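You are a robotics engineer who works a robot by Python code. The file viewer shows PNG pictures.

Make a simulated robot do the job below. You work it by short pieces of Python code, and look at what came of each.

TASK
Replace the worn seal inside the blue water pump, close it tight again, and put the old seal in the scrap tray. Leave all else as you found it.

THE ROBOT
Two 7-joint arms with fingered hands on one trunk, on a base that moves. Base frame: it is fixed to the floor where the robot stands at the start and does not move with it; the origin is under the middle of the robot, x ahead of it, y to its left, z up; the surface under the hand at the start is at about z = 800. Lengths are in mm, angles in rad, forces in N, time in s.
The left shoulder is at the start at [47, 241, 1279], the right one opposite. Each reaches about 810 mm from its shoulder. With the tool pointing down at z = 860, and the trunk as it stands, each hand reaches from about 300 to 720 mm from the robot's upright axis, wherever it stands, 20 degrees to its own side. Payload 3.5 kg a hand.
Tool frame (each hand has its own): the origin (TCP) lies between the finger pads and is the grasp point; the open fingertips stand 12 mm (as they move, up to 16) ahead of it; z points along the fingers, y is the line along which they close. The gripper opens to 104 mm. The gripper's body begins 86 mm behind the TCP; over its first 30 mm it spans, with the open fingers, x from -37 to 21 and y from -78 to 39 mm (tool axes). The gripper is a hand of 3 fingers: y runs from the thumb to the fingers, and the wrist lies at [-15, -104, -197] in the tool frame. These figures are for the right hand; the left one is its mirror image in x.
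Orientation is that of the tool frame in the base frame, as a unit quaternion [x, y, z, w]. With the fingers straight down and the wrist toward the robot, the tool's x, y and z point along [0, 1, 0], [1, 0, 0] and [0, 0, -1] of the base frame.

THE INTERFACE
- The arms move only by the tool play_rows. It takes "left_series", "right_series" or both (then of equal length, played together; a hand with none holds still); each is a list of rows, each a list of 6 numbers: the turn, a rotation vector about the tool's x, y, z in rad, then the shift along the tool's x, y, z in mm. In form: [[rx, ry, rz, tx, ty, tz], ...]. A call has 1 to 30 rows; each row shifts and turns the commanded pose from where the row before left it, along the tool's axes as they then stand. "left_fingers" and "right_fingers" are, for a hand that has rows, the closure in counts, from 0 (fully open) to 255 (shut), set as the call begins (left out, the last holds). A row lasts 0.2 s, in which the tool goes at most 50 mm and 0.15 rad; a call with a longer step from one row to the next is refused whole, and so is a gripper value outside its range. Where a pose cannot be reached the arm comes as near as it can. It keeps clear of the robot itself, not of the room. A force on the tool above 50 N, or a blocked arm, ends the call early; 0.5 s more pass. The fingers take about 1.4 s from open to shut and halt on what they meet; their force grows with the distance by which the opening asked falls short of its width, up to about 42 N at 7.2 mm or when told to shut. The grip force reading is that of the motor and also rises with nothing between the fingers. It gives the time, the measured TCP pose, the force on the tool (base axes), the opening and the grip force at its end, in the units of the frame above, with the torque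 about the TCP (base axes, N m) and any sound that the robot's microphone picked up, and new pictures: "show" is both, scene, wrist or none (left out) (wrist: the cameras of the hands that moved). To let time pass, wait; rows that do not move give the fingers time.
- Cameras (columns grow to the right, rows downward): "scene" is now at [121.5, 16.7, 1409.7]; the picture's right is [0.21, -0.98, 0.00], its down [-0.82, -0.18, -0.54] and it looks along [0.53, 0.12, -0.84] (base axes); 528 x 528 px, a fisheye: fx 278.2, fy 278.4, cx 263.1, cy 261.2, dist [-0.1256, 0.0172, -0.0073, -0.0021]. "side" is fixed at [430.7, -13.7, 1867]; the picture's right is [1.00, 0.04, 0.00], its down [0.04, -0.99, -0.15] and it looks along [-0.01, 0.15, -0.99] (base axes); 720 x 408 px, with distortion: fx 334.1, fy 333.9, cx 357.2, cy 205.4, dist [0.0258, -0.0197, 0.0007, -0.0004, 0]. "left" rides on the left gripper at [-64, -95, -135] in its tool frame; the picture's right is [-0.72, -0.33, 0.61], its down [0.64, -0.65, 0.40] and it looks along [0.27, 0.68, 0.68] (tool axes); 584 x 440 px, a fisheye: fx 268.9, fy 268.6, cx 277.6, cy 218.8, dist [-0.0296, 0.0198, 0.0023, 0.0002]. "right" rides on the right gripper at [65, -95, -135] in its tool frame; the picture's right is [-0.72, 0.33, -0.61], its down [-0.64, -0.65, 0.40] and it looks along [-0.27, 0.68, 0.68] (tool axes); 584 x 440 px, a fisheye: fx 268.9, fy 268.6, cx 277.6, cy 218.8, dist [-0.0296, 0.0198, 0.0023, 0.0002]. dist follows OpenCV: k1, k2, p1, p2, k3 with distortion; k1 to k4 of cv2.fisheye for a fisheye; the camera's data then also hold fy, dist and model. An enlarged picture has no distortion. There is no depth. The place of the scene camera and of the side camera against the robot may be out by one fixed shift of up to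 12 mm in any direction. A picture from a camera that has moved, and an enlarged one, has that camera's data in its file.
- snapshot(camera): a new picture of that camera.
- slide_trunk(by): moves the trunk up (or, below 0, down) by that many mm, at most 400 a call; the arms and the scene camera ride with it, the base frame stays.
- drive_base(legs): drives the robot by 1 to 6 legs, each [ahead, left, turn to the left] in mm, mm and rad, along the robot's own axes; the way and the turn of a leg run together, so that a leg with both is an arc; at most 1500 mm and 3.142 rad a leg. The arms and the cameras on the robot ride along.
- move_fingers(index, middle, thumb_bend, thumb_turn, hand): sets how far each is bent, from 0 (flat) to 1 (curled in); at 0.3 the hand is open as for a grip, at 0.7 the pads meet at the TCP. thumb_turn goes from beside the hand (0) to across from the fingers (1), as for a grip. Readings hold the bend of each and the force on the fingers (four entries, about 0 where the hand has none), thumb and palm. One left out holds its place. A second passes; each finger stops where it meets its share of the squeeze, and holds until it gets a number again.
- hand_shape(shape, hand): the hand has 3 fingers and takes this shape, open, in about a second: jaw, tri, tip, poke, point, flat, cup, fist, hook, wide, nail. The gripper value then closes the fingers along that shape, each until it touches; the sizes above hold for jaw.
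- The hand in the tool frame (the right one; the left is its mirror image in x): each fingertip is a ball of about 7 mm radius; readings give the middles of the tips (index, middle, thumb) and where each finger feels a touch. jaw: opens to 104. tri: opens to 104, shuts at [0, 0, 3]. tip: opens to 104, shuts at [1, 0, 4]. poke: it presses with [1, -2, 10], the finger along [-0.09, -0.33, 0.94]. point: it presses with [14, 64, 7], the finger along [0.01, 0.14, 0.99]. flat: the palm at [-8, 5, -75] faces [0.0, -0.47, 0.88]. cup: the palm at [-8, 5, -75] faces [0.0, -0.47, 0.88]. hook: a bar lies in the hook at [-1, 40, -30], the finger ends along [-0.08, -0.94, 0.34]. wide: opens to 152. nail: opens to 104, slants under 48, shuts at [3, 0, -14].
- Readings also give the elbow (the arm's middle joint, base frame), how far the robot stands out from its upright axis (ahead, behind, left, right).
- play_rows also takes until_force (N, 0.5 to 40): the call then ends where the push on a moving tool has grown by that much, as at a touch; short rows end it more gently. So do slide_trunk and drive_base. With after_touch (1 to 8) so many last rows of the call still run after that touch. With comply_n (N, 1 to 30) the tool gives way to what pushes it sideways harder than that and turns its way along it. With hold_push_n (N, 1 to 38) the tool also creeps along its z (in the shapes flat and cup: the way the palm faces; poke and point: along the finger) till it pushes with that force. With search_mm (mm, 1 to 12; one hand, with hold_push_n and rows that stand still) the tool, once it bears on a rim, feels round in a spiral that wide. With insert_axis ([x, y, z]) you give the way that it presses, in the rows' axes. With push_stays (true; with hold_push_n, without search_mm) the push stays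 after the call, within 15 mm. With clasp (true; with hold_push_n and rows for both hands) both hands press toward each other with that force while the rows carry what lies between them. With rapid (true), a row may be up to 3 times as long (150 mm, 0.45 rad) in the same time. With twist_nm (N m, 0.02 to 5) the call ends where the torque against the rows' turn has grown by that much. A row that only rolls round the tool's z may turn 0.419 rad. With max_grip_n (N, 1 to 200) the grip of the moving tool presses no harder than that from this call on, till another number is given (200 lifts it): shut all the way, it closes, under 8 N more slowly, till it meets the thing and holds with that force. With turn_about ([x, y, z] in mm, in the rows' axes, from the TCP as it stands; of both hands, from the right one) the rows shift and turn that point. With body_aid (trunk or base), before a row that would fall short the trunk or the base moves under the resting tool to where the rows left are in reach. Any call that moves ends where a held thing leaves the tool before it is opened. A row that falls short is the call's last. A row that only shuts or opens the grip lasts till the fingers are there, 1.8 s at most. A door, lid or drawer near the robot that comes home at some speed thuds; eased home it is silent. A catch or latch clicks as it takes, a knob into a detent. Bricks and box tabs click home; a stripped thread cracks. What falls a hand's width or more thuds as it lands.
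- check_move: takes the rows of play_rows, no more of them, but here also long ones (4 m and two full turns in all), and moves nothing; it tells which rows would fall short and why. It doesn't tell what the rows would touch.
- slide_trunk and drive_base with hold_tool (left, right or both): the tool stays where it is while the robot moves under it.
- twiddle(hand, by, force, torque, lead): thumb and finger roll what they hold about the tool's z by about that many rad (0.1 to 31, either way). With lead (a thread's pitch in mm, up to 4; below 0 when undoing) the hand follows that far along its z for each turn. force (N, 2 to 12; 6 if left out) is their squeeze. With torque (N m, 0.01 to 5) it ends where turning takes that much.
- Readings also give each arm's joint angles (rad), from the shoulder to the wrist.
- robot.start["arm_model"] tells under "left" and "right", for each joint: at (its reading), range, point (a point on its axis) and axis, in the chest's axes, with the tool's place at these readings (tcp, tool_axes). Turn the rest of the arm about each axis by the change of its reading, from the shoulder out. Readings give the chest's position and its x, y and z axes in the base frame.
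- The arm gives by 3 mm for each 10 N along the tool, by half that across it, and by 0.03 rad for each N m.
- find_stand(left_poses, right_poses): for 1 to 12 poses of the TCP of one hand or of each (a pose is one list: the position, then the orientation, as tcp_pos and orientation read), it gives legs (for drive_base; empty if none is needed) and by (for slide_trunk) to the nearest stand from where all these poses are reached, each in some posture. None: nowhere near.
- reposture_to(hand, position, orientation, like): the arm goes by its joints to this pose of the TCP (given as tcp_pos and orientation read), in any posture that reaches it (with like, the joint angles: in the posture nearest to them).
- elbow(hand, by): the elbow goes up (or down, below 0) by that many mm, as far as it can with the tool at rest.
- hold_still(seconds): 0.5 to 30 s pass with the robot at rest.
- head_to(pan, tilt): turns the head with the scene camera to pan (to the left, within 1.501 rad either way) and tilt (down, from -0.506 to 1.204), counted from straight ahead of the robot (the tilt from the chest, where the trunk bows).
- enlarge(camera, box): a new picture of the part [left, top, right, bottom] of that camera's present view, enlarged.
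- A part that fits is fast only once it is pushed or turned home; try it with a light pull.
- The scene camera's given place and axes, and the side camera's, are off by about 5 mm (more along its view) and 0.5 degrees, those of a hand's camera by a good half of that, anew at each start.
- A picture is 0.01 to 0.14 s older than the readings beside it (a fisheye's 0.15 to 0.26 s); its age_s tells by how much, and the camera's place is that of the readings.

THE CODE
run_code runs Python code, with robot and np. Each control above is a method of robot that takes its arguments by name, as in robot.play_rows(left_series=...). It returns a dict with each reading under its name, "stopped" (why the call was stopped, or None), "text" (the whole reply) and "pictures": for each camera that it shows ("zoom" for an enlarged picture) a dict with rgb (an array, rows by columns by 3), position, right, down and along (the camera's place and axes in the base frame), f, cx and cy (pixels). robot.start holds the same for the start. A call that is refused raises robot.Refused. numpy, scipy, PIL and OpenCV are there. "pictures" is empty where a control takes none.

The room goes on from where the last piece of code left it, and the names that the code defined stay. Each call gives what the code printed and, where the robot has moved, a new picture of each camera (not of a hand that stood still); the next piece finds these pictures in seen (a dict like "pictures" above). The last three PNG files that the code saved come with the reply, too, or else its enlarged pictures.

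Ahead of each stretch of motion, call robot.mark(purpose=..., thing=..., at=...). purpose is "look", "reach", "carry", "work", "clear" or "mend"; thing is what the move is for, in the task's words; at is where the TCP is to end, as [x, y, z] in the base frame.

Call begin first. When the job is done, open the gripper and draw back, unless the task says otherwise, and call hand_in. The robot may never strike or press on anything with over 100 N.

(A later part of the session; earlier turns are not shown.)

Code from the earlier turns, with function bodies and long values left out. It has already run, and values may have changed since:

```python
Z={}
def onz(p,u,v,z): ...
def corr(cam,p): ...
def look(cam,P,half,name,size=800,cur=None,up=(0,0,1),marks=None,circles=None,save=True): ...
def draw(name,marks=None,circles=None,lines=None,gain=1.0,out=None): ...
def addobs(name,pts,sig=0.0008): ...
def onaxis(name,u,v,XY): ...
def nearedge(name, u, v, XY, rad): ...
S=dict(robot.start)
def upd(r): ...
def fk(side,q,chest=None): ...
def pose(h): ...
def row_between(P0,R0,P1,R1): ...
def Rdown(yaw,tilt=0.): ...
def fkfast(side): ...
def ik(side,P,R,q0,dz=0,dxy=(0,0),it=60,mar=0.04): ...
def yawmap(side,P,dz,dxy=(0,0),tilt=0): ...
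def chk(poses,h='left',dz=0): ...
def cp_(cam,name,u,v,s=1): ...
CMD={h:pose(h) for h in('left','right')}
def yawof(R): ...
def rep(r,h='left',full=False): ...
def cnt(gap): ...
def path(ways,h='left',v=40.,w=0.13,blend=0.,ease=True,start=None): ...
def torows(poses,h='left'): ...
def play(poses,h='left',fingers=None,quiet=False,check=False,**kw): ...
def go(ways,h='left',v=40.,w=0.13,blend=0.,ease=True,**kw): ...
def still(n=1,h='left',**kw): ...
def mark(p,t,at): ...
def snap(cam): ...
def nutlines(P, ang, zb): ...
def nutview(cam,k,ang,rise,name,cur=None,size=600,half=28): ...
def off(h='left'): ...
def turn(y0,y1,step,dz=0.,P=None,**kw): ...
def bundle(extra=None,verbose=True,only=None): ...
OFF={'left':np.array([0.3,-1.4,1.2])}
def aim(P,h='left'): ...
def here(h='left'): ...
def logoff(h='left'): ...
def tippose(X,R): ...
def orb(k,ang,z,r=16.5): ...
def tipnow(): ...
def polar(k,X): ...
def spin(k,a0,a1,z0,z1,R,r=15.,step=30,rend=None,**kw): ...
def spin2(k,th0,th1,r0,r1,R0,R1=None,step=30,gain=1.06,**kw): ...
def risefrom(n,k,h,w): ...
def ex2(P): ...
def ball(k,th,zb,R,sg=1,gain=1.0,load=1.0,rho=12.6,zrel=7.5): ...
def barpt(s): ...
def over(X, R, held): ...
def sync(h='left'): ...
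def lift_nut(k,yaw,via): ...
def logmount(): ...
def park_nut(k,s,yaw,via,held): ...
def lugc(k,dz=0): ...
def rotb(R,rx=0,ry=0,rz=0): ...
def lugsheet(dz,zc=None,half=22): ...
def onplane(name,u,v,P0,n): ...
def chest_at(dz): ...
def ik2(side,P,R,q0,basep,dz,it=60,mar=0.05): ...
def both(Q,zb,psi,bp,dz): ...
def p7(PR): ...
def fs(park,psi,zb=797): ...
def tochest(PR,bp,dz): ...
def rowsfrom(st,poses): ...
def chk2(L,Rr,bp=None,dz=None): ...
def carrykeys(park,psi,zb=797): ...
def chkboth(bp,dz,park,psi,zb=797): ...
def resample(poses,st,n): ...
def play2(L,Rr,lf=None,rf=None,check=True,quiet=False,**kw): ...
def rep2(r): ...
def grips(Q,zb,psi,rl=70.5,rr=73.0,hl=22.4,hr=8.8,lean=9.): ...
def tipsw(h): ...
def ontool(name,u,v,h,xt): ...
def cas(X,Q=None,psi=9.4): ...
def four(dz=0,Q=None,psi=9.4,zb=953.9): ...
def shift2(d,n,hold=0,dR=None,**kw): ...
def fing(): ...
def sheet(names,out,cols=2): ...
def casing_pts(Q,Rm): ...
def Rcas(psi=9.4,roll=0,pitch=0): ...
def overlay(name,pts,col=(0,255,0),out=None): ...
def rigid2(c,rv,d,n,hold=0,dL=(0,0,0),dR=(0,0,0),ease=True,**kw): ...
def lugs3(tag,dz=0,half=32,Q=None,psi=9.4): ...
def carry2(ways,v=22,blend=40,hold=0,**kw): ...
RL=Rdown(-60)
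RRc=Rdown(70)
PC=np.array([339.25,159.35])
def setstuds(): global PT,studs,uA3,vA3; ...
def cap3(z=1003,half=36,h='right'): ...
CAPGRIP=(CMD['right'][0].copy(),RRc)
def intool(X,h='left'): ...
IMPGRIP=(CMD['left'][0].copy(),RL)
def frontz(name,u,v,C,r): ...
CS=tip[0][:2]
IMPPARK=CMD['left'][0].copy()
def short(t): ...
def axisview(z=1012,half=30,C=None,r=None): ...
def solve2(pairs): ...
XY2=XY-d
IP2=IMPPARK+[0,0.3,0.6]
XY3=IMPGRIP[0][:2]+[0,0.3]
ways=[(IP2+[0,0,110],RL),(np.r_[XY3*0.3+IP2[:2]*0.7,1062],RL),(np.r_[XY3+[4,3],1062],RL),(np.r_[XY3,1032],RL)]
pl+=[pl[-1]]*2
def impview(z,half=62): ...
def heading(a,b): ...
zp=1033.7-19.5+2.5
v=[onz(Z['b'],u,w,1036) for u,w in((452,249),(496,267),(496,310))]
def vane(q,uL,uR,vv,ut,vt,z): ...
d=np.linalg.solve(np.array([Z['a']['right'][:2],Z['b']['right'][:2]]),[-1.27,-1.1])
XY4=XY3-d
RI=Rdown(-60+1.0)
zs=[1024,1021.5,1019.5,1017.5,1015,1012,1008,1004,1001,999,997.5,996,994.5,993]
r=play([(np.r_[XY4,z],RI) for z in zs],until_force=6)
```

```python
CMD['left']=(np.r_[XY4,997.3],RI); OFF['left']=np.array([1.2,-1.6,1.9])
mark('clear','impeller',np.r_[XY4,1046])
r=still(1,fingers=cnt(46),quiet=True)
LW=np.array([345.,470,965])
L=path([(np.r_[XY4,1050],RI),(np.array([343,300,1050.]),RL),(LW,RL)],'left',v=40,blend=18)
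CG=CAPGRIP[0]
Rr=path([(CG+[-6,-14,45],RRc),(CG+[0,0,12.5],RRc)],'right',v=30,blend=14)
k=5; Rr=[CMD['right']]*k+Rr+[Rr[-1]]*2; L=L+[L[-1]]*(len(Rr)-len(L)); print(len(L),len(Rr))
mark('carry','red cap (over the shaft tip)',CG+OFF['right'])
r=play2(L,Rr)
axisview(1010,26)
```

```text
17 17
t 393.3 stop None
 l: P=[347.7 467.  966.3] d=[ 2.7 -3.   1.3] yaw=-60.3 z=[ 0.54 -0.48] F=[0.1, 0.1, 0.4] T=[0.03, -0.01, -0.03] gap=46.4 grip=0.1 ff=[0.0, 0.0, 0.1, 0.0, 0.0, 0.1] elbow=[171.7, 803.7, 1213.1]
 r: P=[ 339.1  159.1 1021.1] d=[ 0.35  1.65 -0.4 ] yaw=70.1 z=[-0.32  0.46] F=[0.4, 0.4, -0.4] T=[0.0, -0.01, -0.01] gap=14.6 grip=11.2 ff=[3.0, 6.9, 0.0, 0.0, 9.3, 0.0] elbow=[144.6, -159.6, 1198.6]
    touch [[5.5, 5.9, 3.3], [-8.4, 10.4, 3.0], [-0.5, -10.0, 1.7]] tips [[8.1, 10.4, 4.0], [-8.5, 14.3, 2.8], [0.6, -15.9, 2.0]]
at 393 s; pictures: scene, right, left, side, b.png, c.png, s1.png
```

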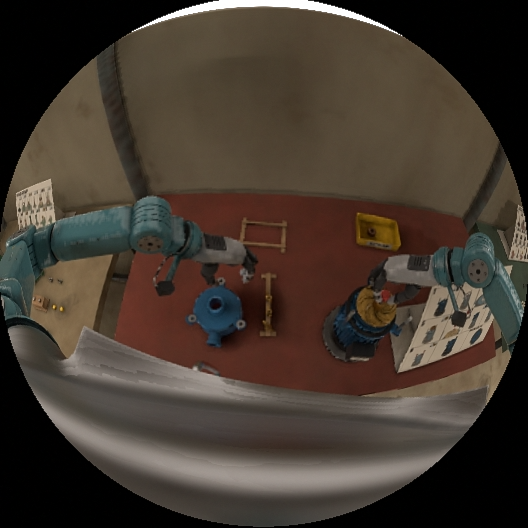

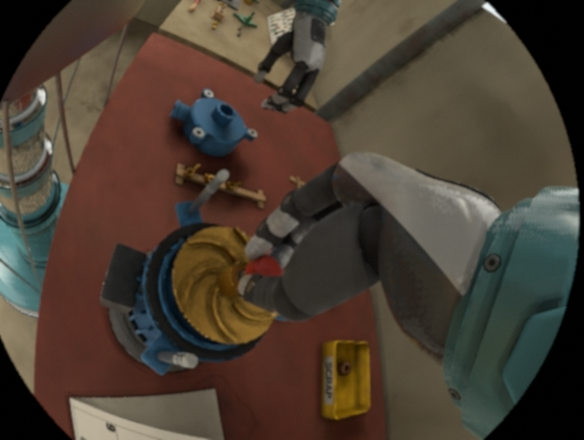

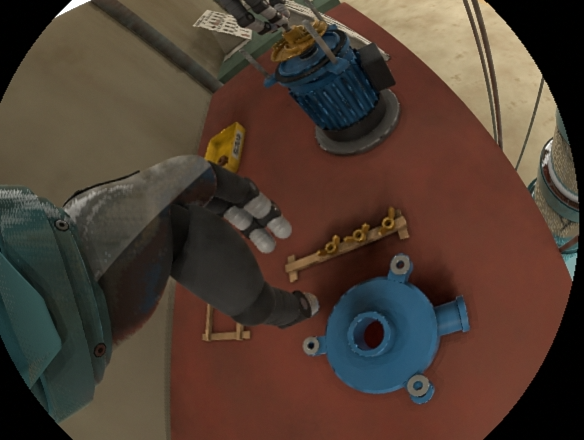

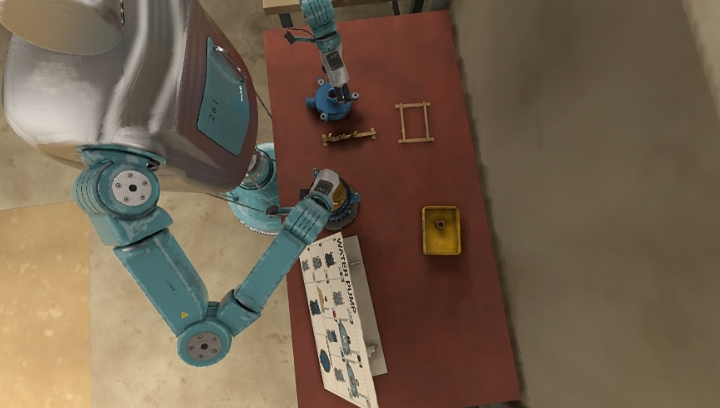

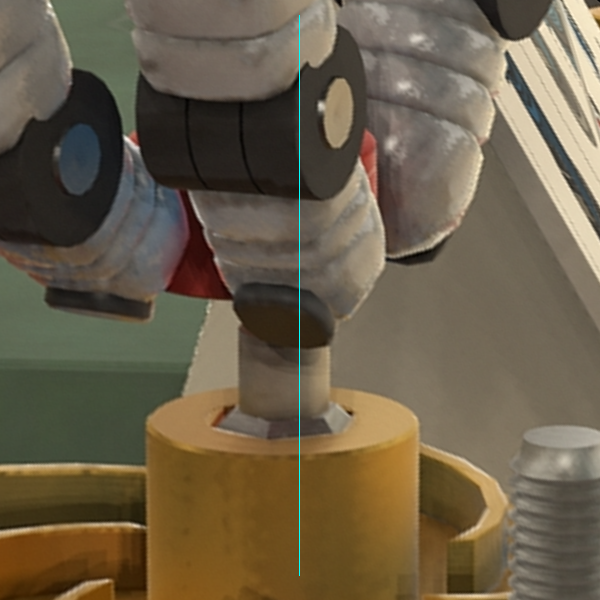

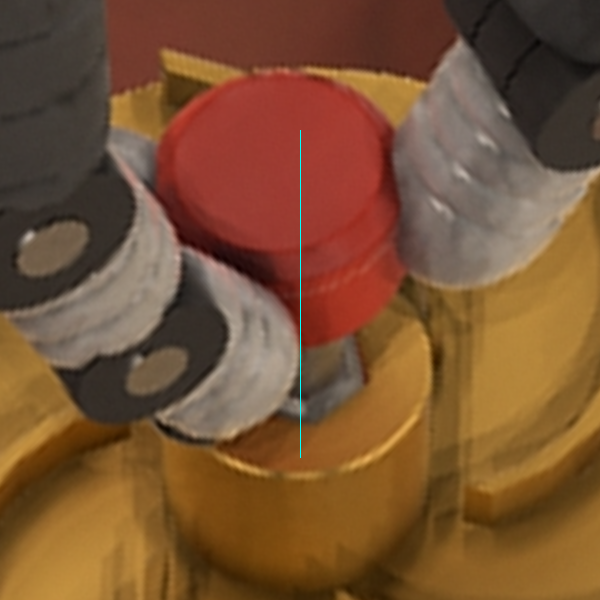

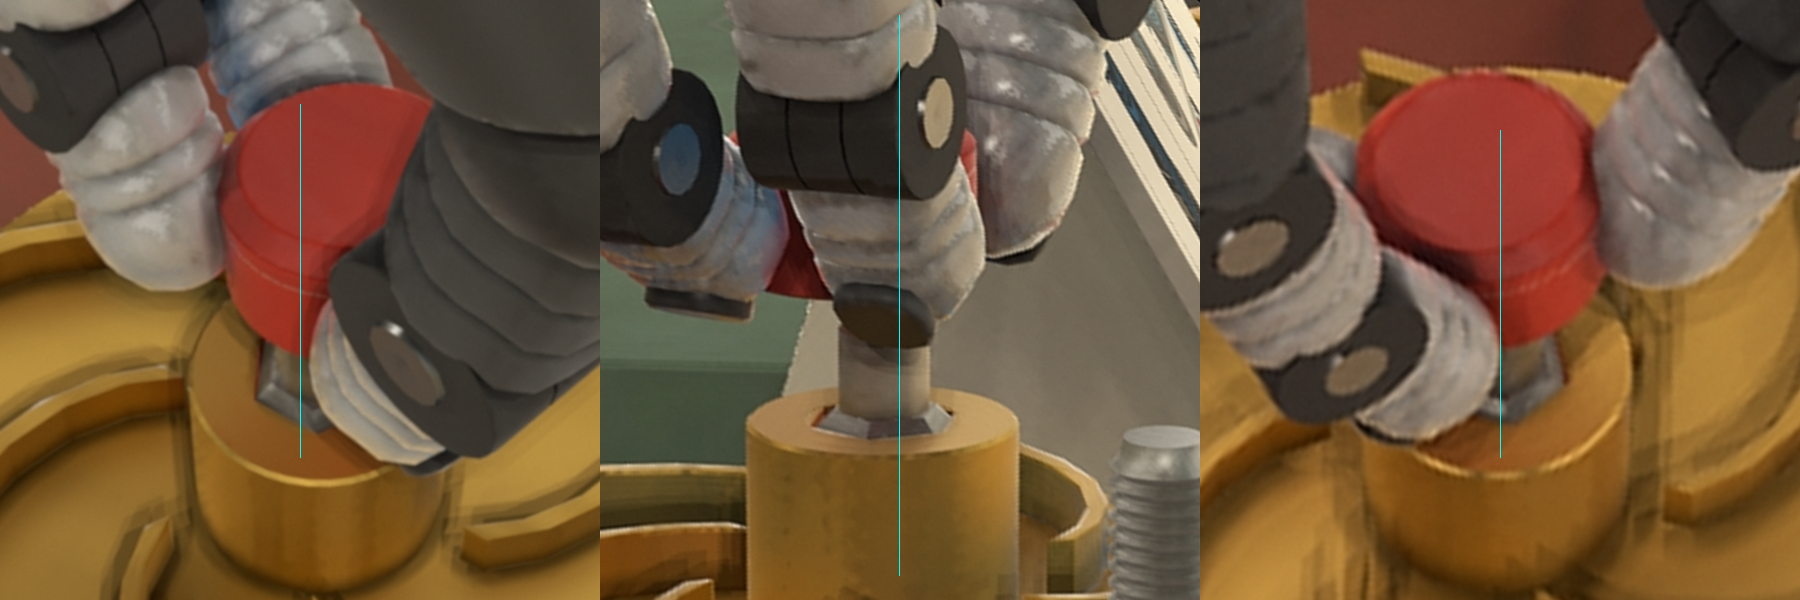

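```python
d=solve2([('a',28),('b',-30),('c',-15)]); print(d,[Z[n]['right'][:2]@d for n in 'abc'])
CG2=CG-np.r_[d,0]
mark('work','red cap (press onto the shaft tip)',CG2+OFF['right'])
r=play([(CG-np.r_[d,0]*0.6+[0,0,12],RRc),(CG2+[0,0,11],RRc),(CG2+[0,0,10],RRc),(CG2+[0,0,10],RRc),(CG2+[0,0,10],RRc)],'right',max_grip_n=26); print(S['right_fingertips'])
axisview(1010,26)
```

```text
[ 2.93 -0.72] [np.float64(2.3740983161301554), np.float64(-2.647979043782325), np.float64(-1.247631577613415)]
t=394.3 stop=None P=[ 336.1  159.8 1020.4] yaw=70.1 z=[  -0.16    0.23 -100.  ] F=[0.3, -0.5, -0.1] T=[0.02, 0.0, 0.02] gap=12.6 grip=18.7 ff=[6.7, 14.7, 0.0, 0.0, 15.6, 0.0]
    right joints allow a turn about the tool's z of: [1.571, -3.316]
    right_mean force [-0.11, -0.31, -0.13]
    right_touch [[5.0, 7.1, 1.6], [-8.0, 9.9, 2.8], [0.4, -9.4, 2.3]]
[[9.4, 7.3, 3.4], [-8.5, 14.3, 2.8], [2.0, -13.0, 1.9]]
at 394 s; pictures: scene, right, side, b.png, c.png, s1.png
```

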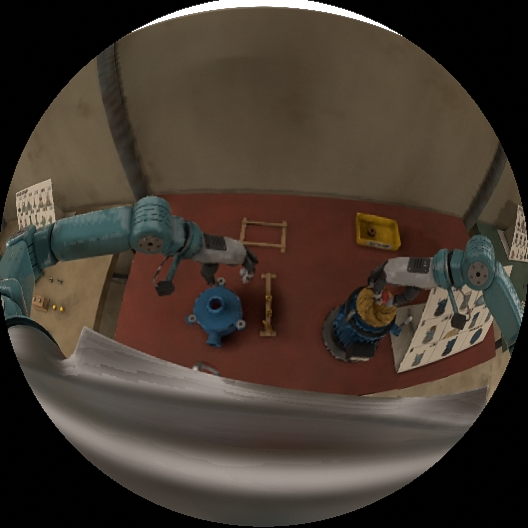

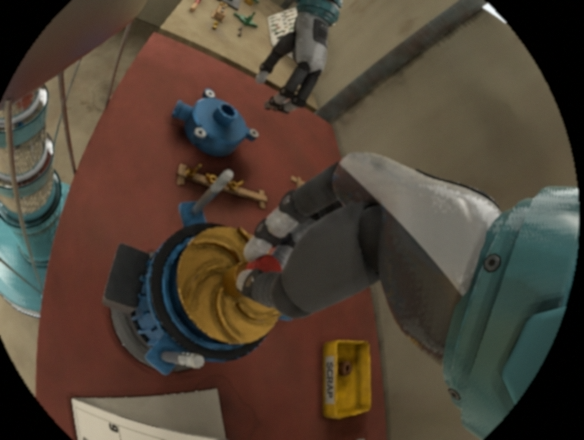

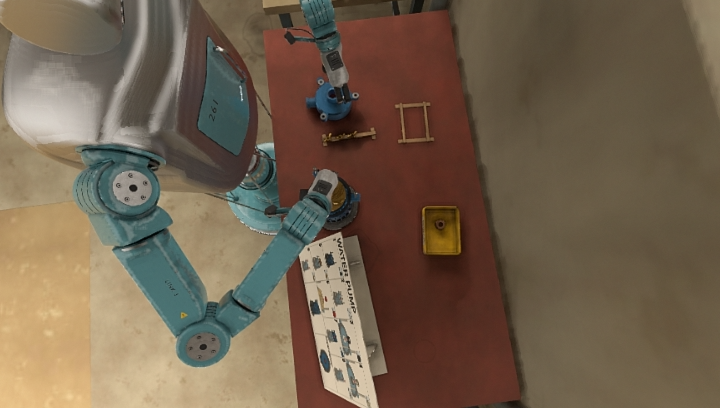

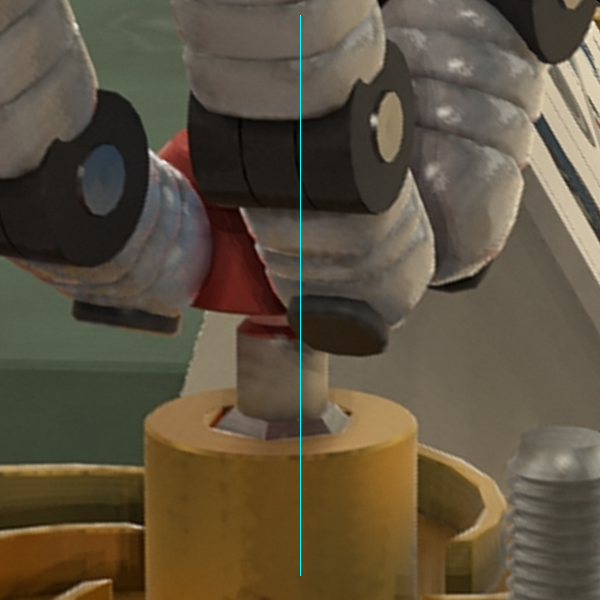

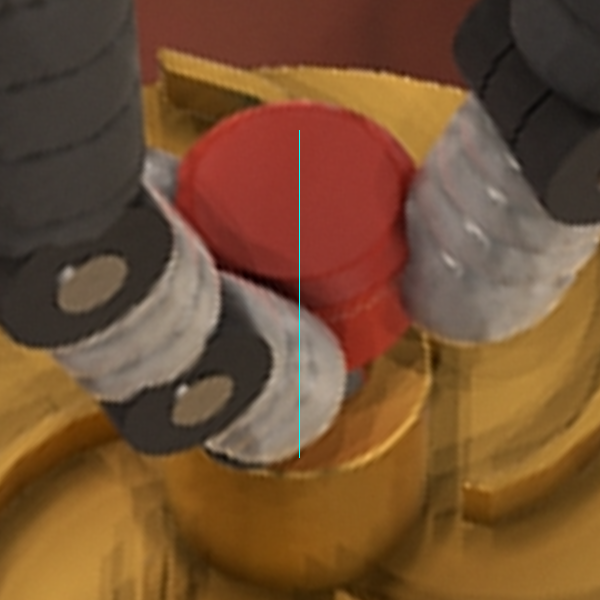

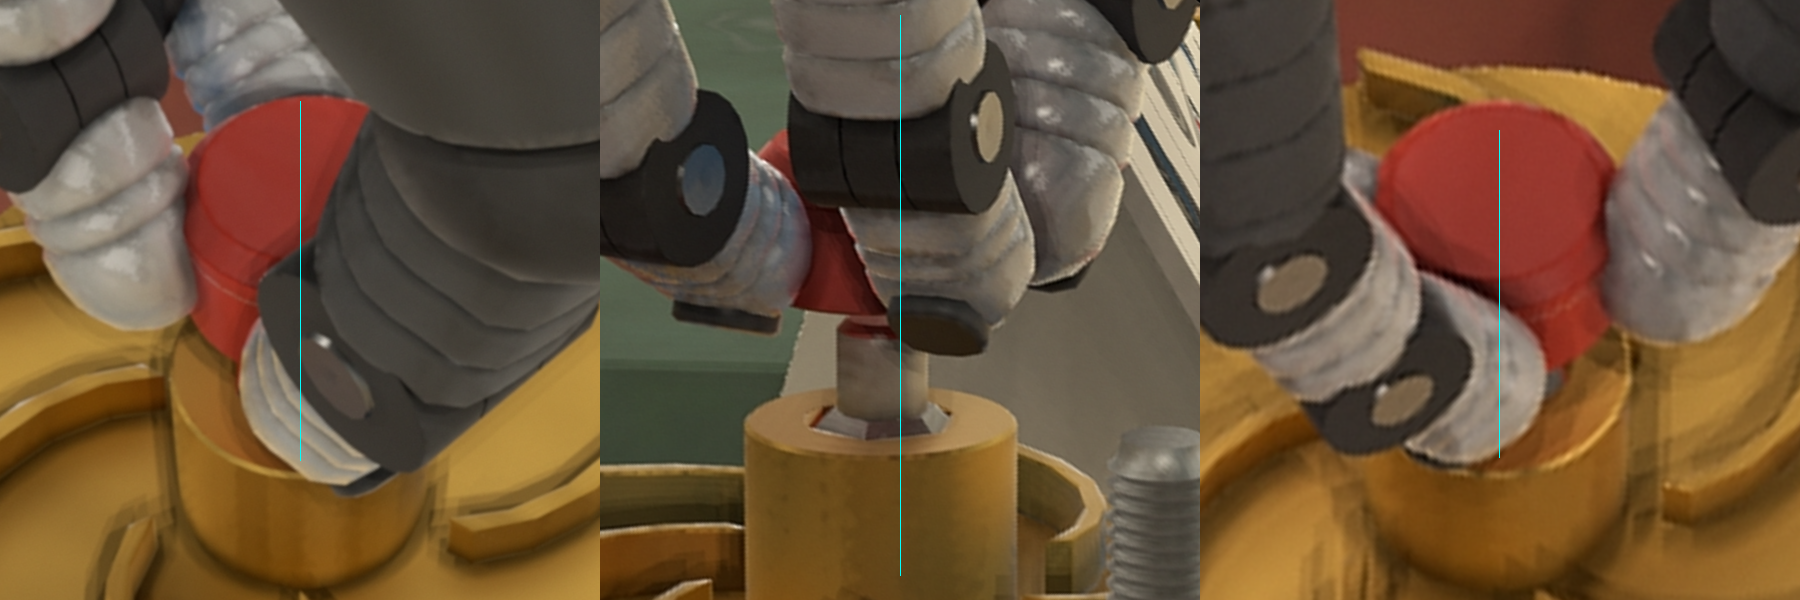

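```python
d=solve2([('a',12),('b',-4),('c',0)]); print(d)
CG3=CG2-np.r_[d,0]
r=play([(CG3+[0,0,z],RRc) for z in(9.3,8,6.5,5,3.5,2,1,0,-1,-2,-3)],'right',until_force=6); print(S['right_fingertips'],r.get('right_touch'))
axisview(1005,26)
```

```text
[ 0.67 -0.69]
t=397.3 stop=stopped in row 11 (right hand): the force on the tool changed by as much as was asked; the commanded pose now lies on the row's line, as far along as the tool got P=[ 334.   159.4 1010. ] yaw=70.1 z=[  -0.13    0.43 -100.  ] F=[-1.1, 0.1, 1.7] T=[-0.01, -0.01, -0.01] gap=10.7 grip=25.9 ff=[6.9, 22.3, 0.1, 0.1, 22.8, 0.0]
    right joints allow a turn about the tool's z of: [1.571, -3.316] | stopped in row 11 (right hand): the force on the tool changed by as much as was asked; the commanded pose now lies on the row's line, as far along as the tool got
    right_touch [[4.1, 4.3, 1.7], [-4.7, 10.8, 3.6], [-0.8, -8.9, 2.0]]
[[8.0, 5.7, 1.6], [-5.3, 15.1, 2.4], [-1.2, -13.0, 2.1]] [[4.1, 4.3, 1.7], [-4.7, 10.8, 3.6], [-0.8, -8.9, 2.0]]
at 397 s; pictures: scene, right, side, b.png, c.png, s1.png
```

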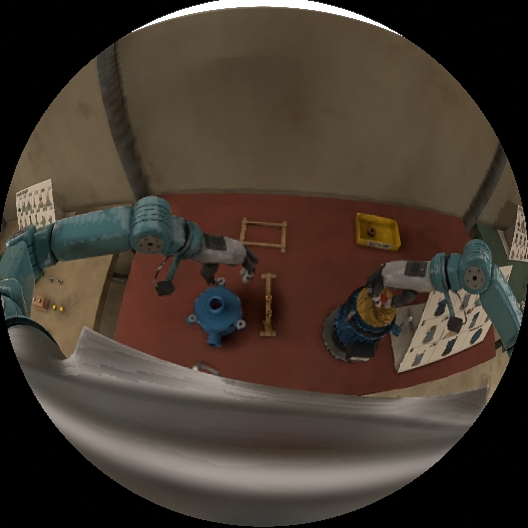

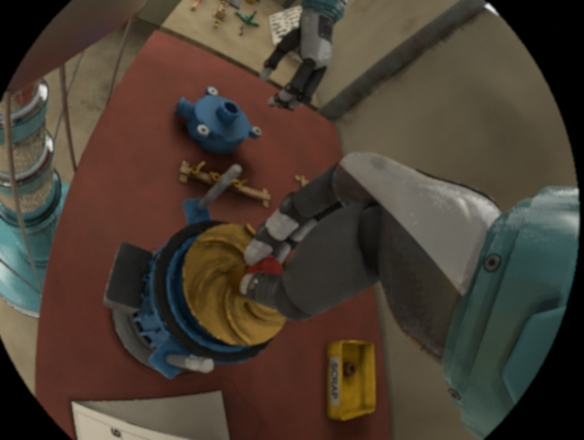

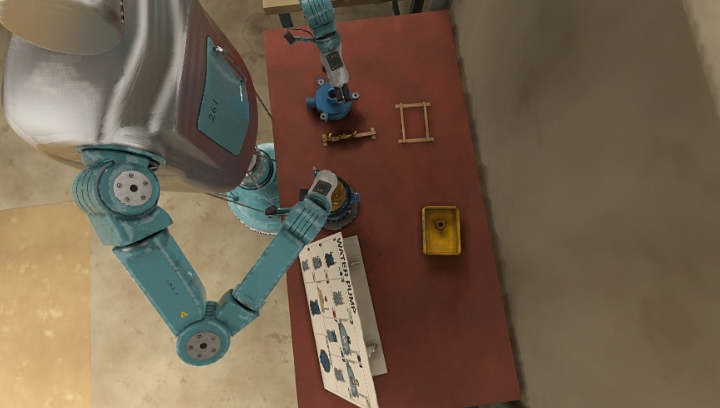

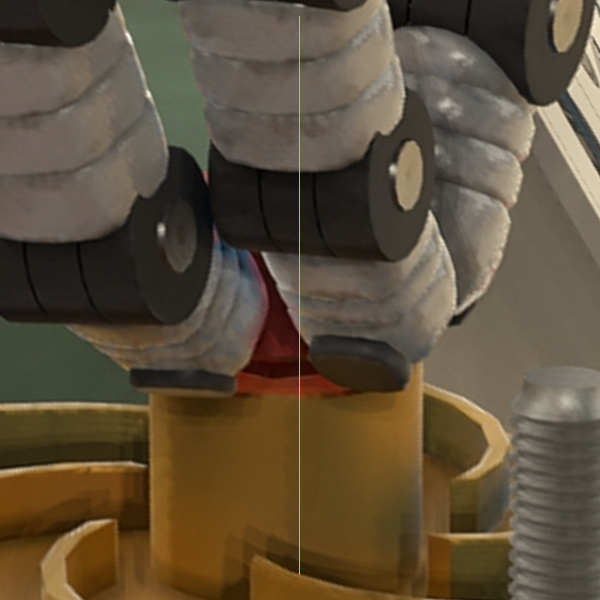

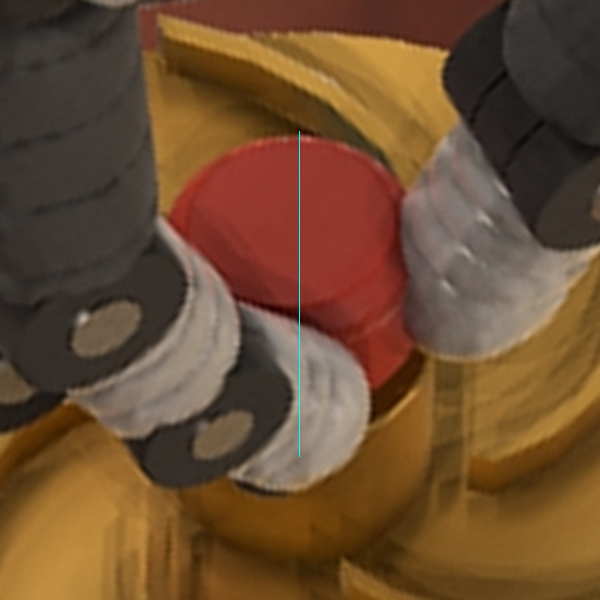

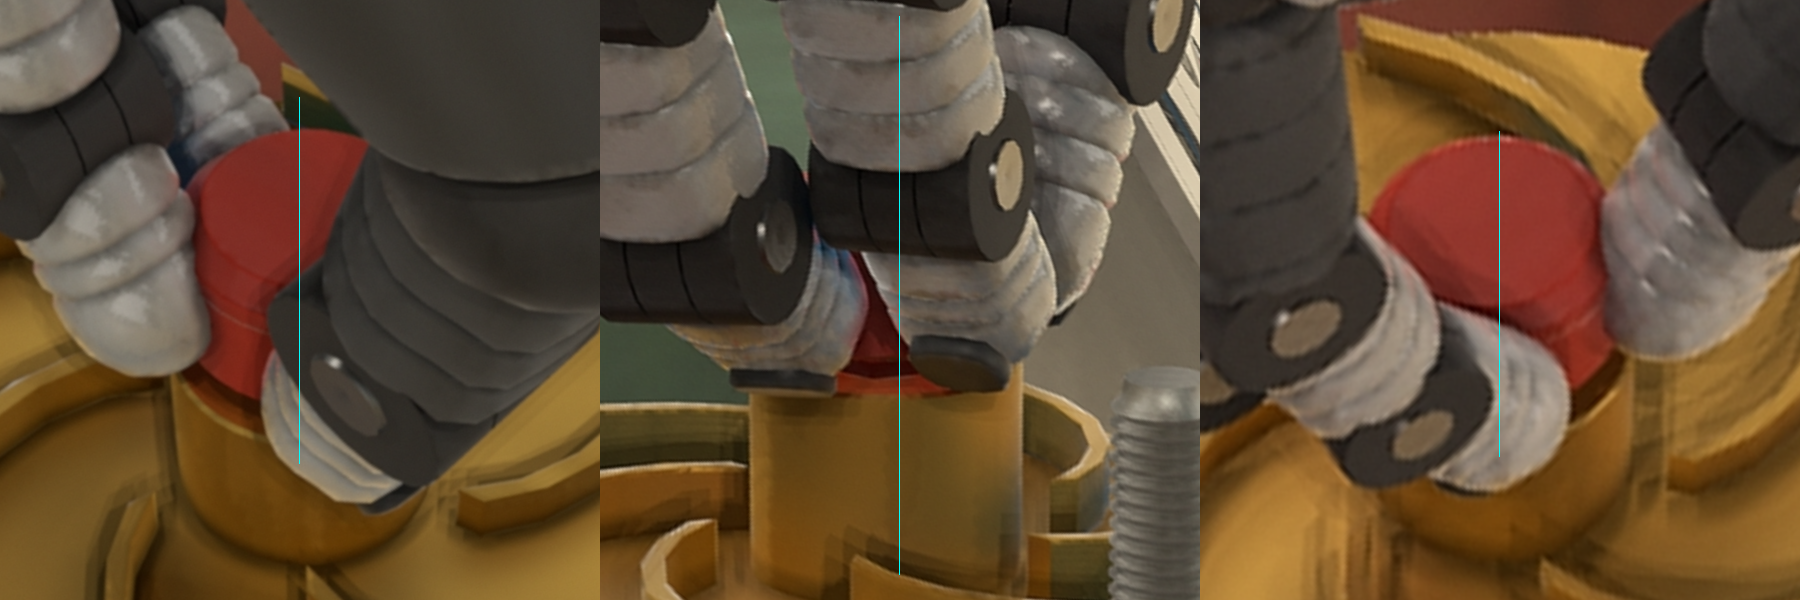

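```python
CMD['right']=(np.r_[CG3[:2],CMD['right'][0][2]],RRc); z0=CMD['right'][0][2]
r=play([(np.r_[CG3[:2],z0-z],RRc) for z in(1,2,3,4,5,5,5)],'right',max_grip_n=32); print(S['right_fingertips'],r.get('right_touch'))
axisview(1005,26)
```

```text
t=398.8 stop=None P=[ 335.   159.5 1008.9] yaw=70.2 z=[  0.57   0.92 -99.99] F=[-2.0, -1.5, 10.9] T=[0.06, -0.13, -0.04] gap=9.1 grip=32.2 ff=[15.1, 38.1, 0.0, 0.1, 31.8, 0.0]
    right joints allow a turn about the tool's z of: [1.571, -3.316]
    right_mean force [-2.62, -0.71, 11.55]
    right_touch [[4.5, 4.5, 3.7], [-7.1, 11.5, 5.0], [1.1, -7.1, 2.4]]
[[8.0, 5.7, 1.6], [-7.7, 15.5, 3.4], [3.3, -11.7, 0.9]] [[4.5, 4.5, 3.7], [-7.1, 11.5, 5.0], [1.1, -7.1, 2.4]]
at 399 s; pictures: scene, side, b.png, c.png, s1.png
```

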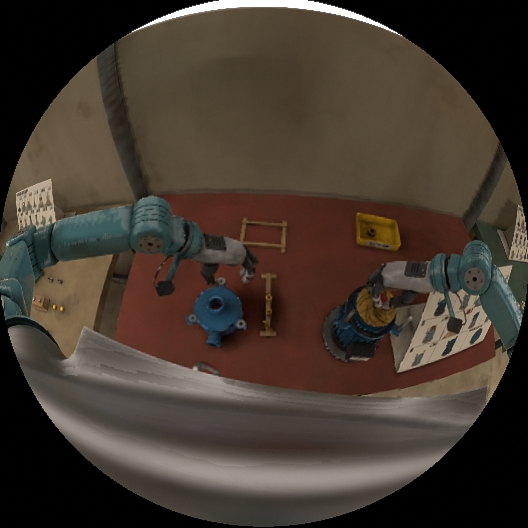

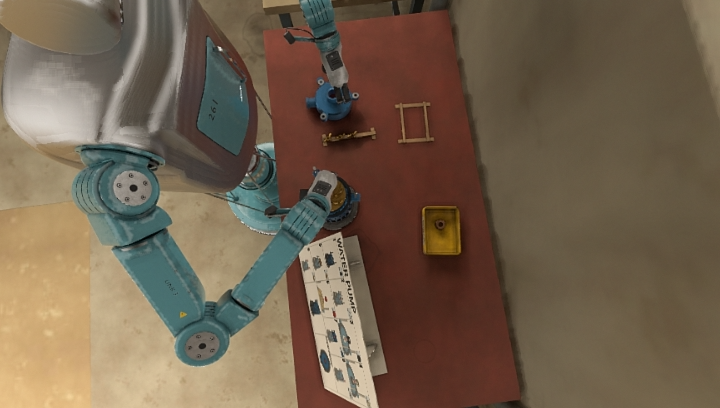

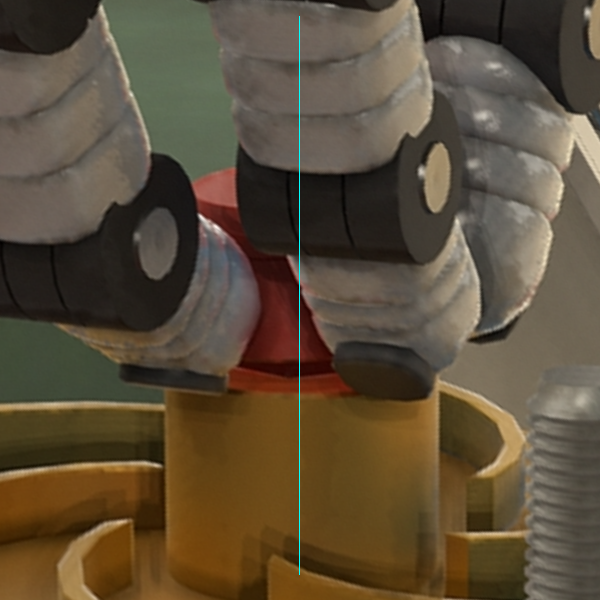

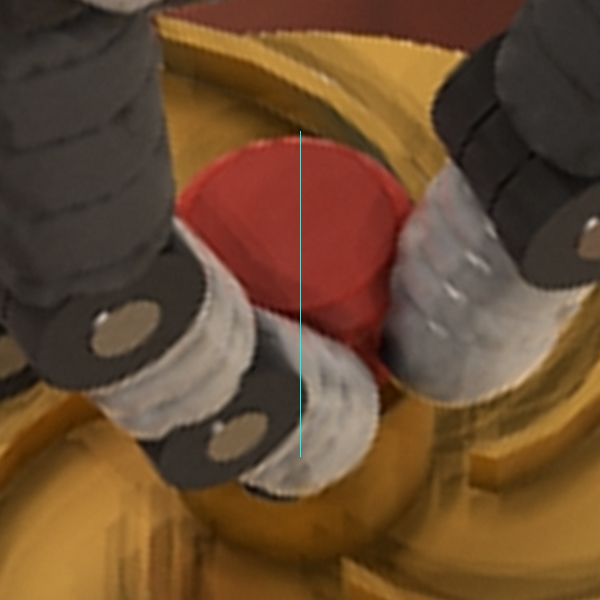

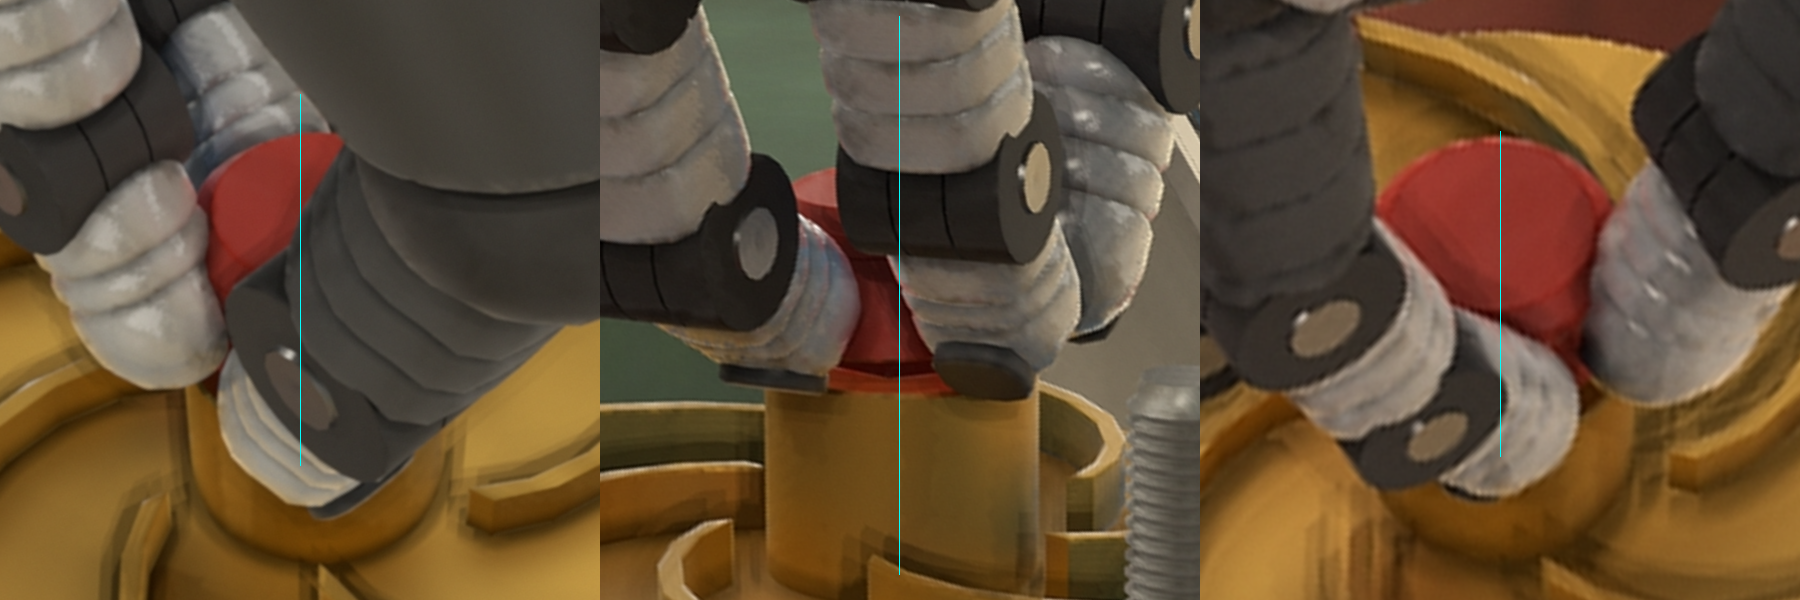

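```python
mark('work','red cap (press home with a fingertip)',[CS[0],CS[1],1023])
z1=z0-5
r=play([(np.r_[CG3[:2],z1+3.5],RRc)],'right',fingers=cnt(44),quiet=True)
r=play([(np.r_[CG3[:2]+[1.5,0],z1+z],RRc) for z in(10,22,34,40)],'right',quiet=True)
r=upd(robot.hand_shape(shape='poke',hand='right')); r=upd(robot.hold_still(seconds=0.5)); rep(r,'right'); print(S['right_fingertips'])
t=tipsw('right')
for cam,n in(('right','a'),('left','b'),('scene','c')): look(cam,[CS[0],CS[1],1015],42,n,size=600,marks=t)
for cam,n in(('right','d'),('left','e'),('scene','f')): look(cam,[CS[0],CS[1],1005],20,n,size=600)
sheet(list('abcdef'),'s1',3)
```

```text
t=402.9 stop=None P=[ 337.9  158.6 1044.5] yaw=70.0 z=[   0.03    0.2  -100.  ] F=[-0.3, 0.3, 0.1] T=[0.01, 0.01, -0.01] gap=0.2 grip=0.2 ff=[0.0, 0.1, 0.0, 0.0, 0.1, 0.0]
    right_mean force [0.27, 0.07, -0.02]
[[2.4, 1.0, 3.1], [-9.4, -3.9, -47.3], [6.4, -3.3, -41.0]]
at 403 s; pictures: scene, right, side, e.png, f.png, s1.png
```

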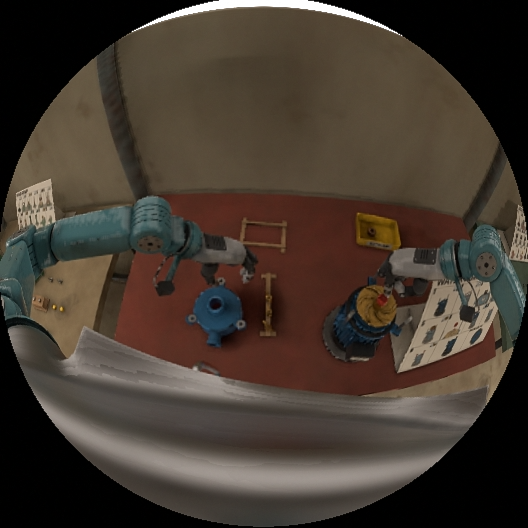

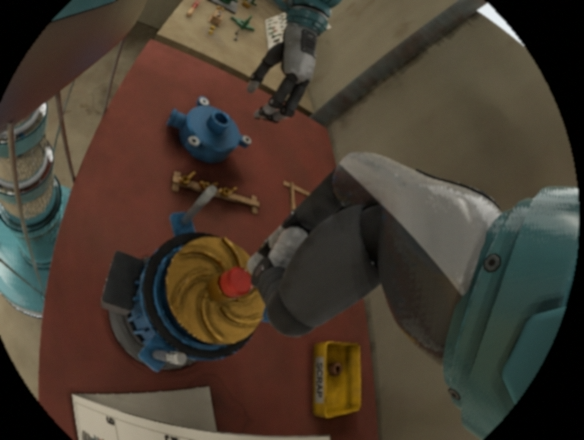

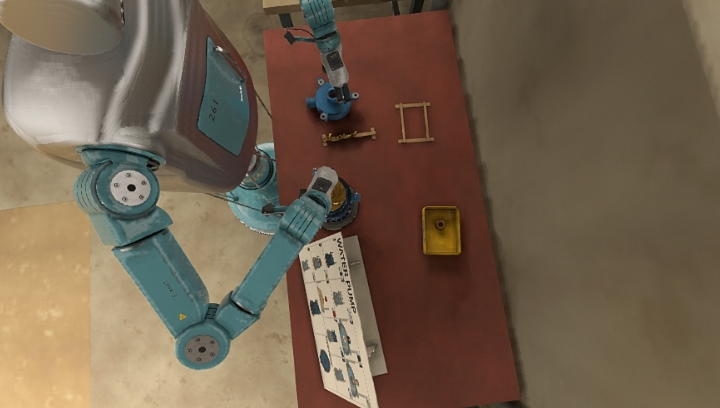

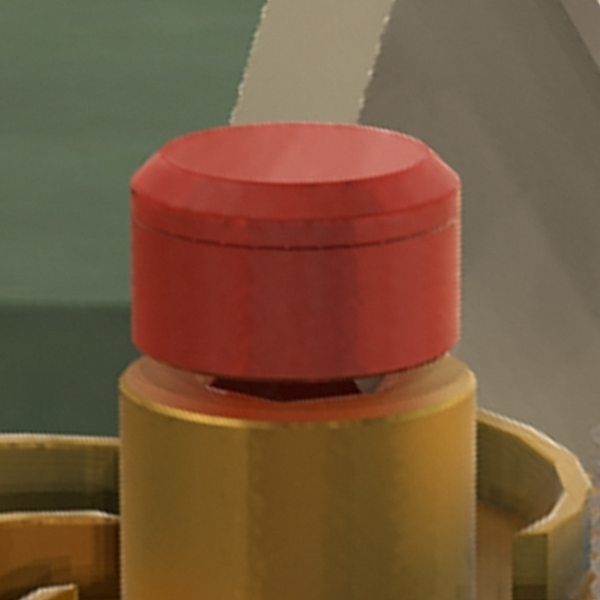

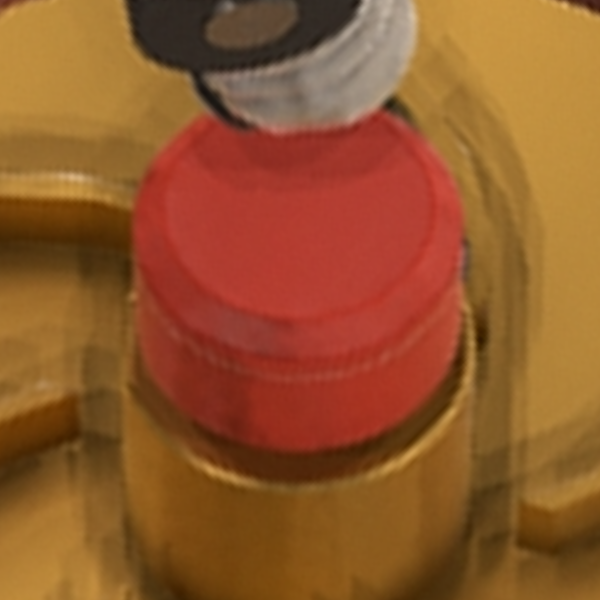

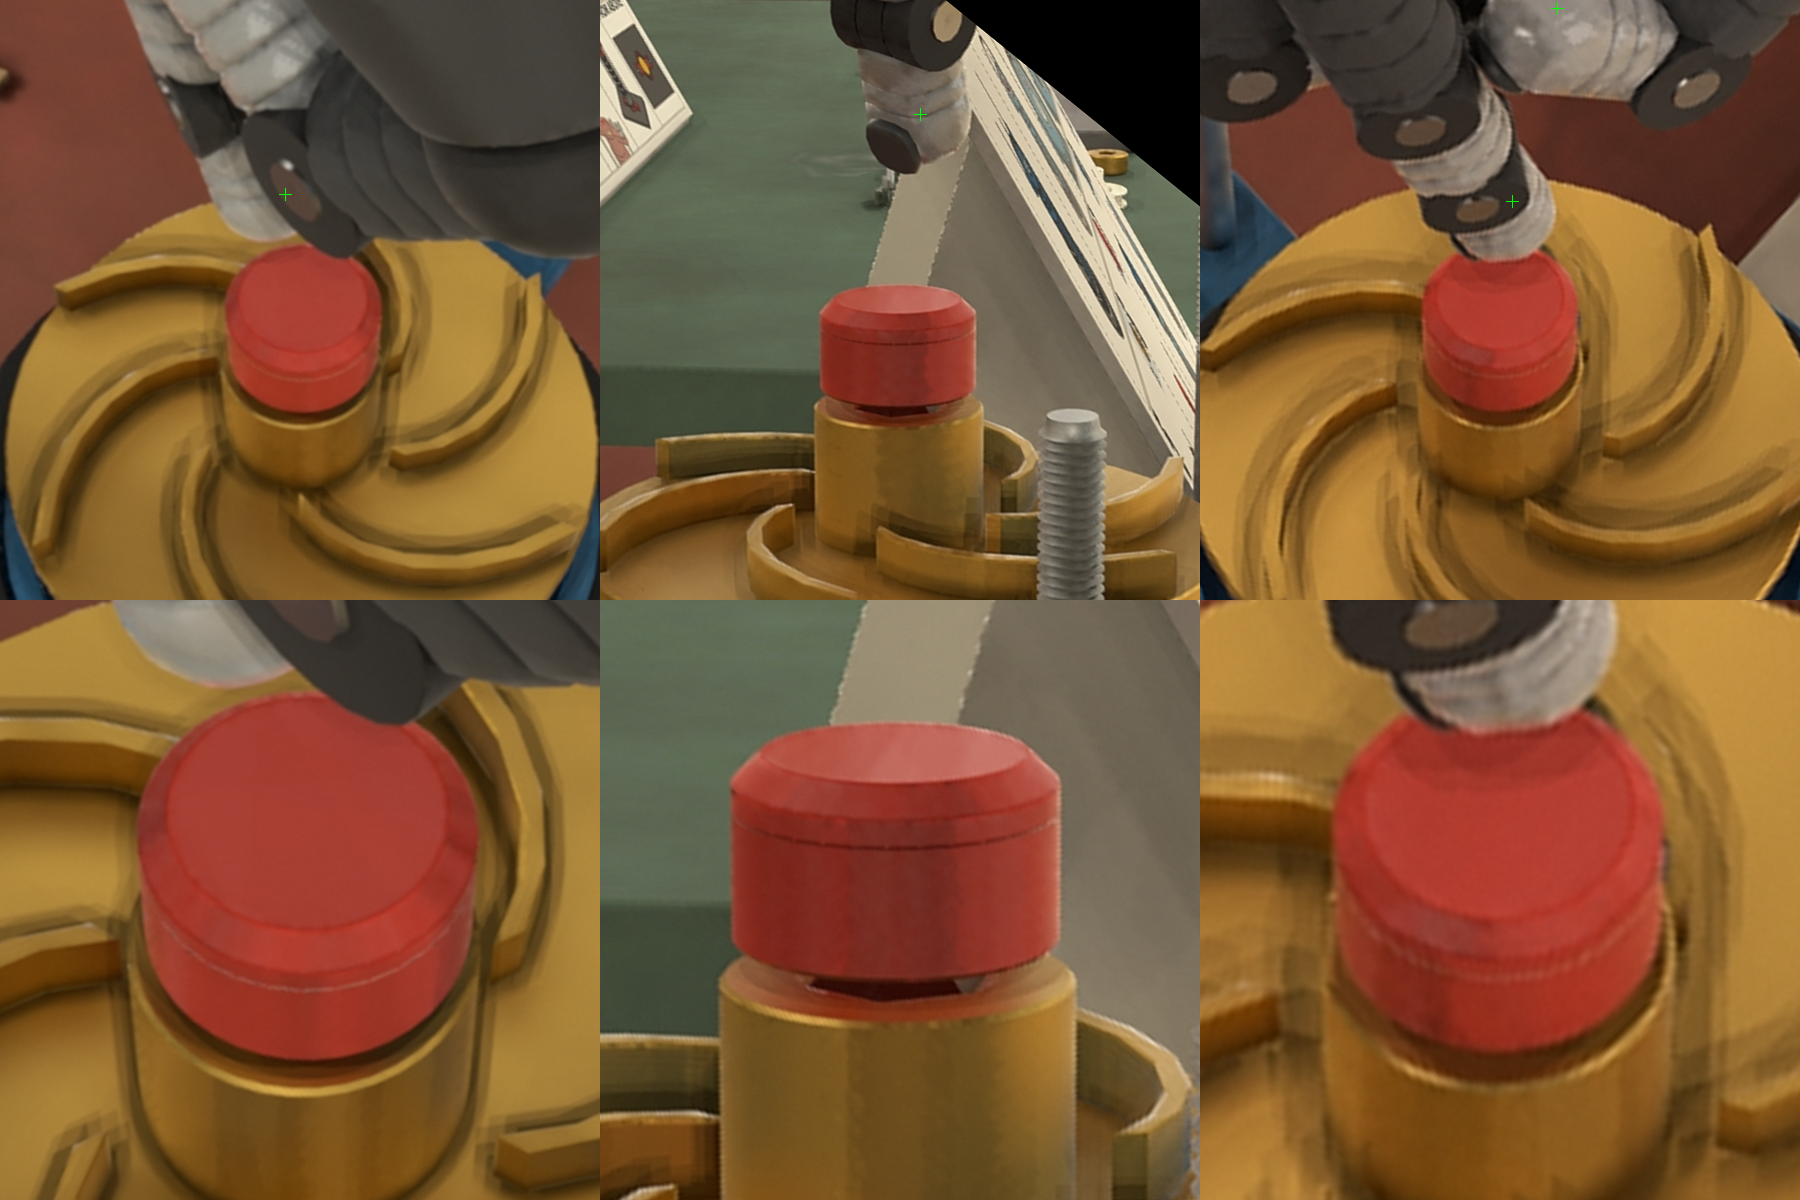

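```python
P0=CMD['right'][0].copy(); dzr=1044.5-P0[2]; xy=P0[:2]+[2.0,-2.4]
r=play([(np.r_[xy,z-dzr],RRc) for z in(1039,1033,1029.5)],'right',quiet=True)
r=play([(np.r_[xy,z-dzr],RRc) for z in np.arange(1028,1011,-1.5)],'right',until_force=24); print(S['right_fingertips'],r.get('right_touch'))
for cam,n in(('right','a'),('left','b'),('scene','c')): look(cam,[CS[0],CS[1],1008],26,n,size=600)
sheet(list('abc'),'s1',3)
```

```text
t=406.8 stop=None P=[ 340.8  160.4 1022.6] yaw=70.0 z=[  0.44   1.34 -99.99] F=[0.3, 1.0, 21.7] T=[0.03, 0.13, -0.01] gap=0.2 grip=0.0 ff=[21.5, 0.1, 0.0, 0.0, 0.0, 0.0]
    right joints allow a turn about the tool's z of: [1.571, -3.316] | heard: snap
    right_touch [[6.8, -1.6, 9.9], None, None]
[[2.5, -3.5, 1.7], [-9.4, -3.9, -47.3], [6.4, -3.3, -41.0]] [[6.8, -1.6, 9.9], None, None]
at 407 s; pictures: scene, right, side, b.png, c.png, s1.png
```

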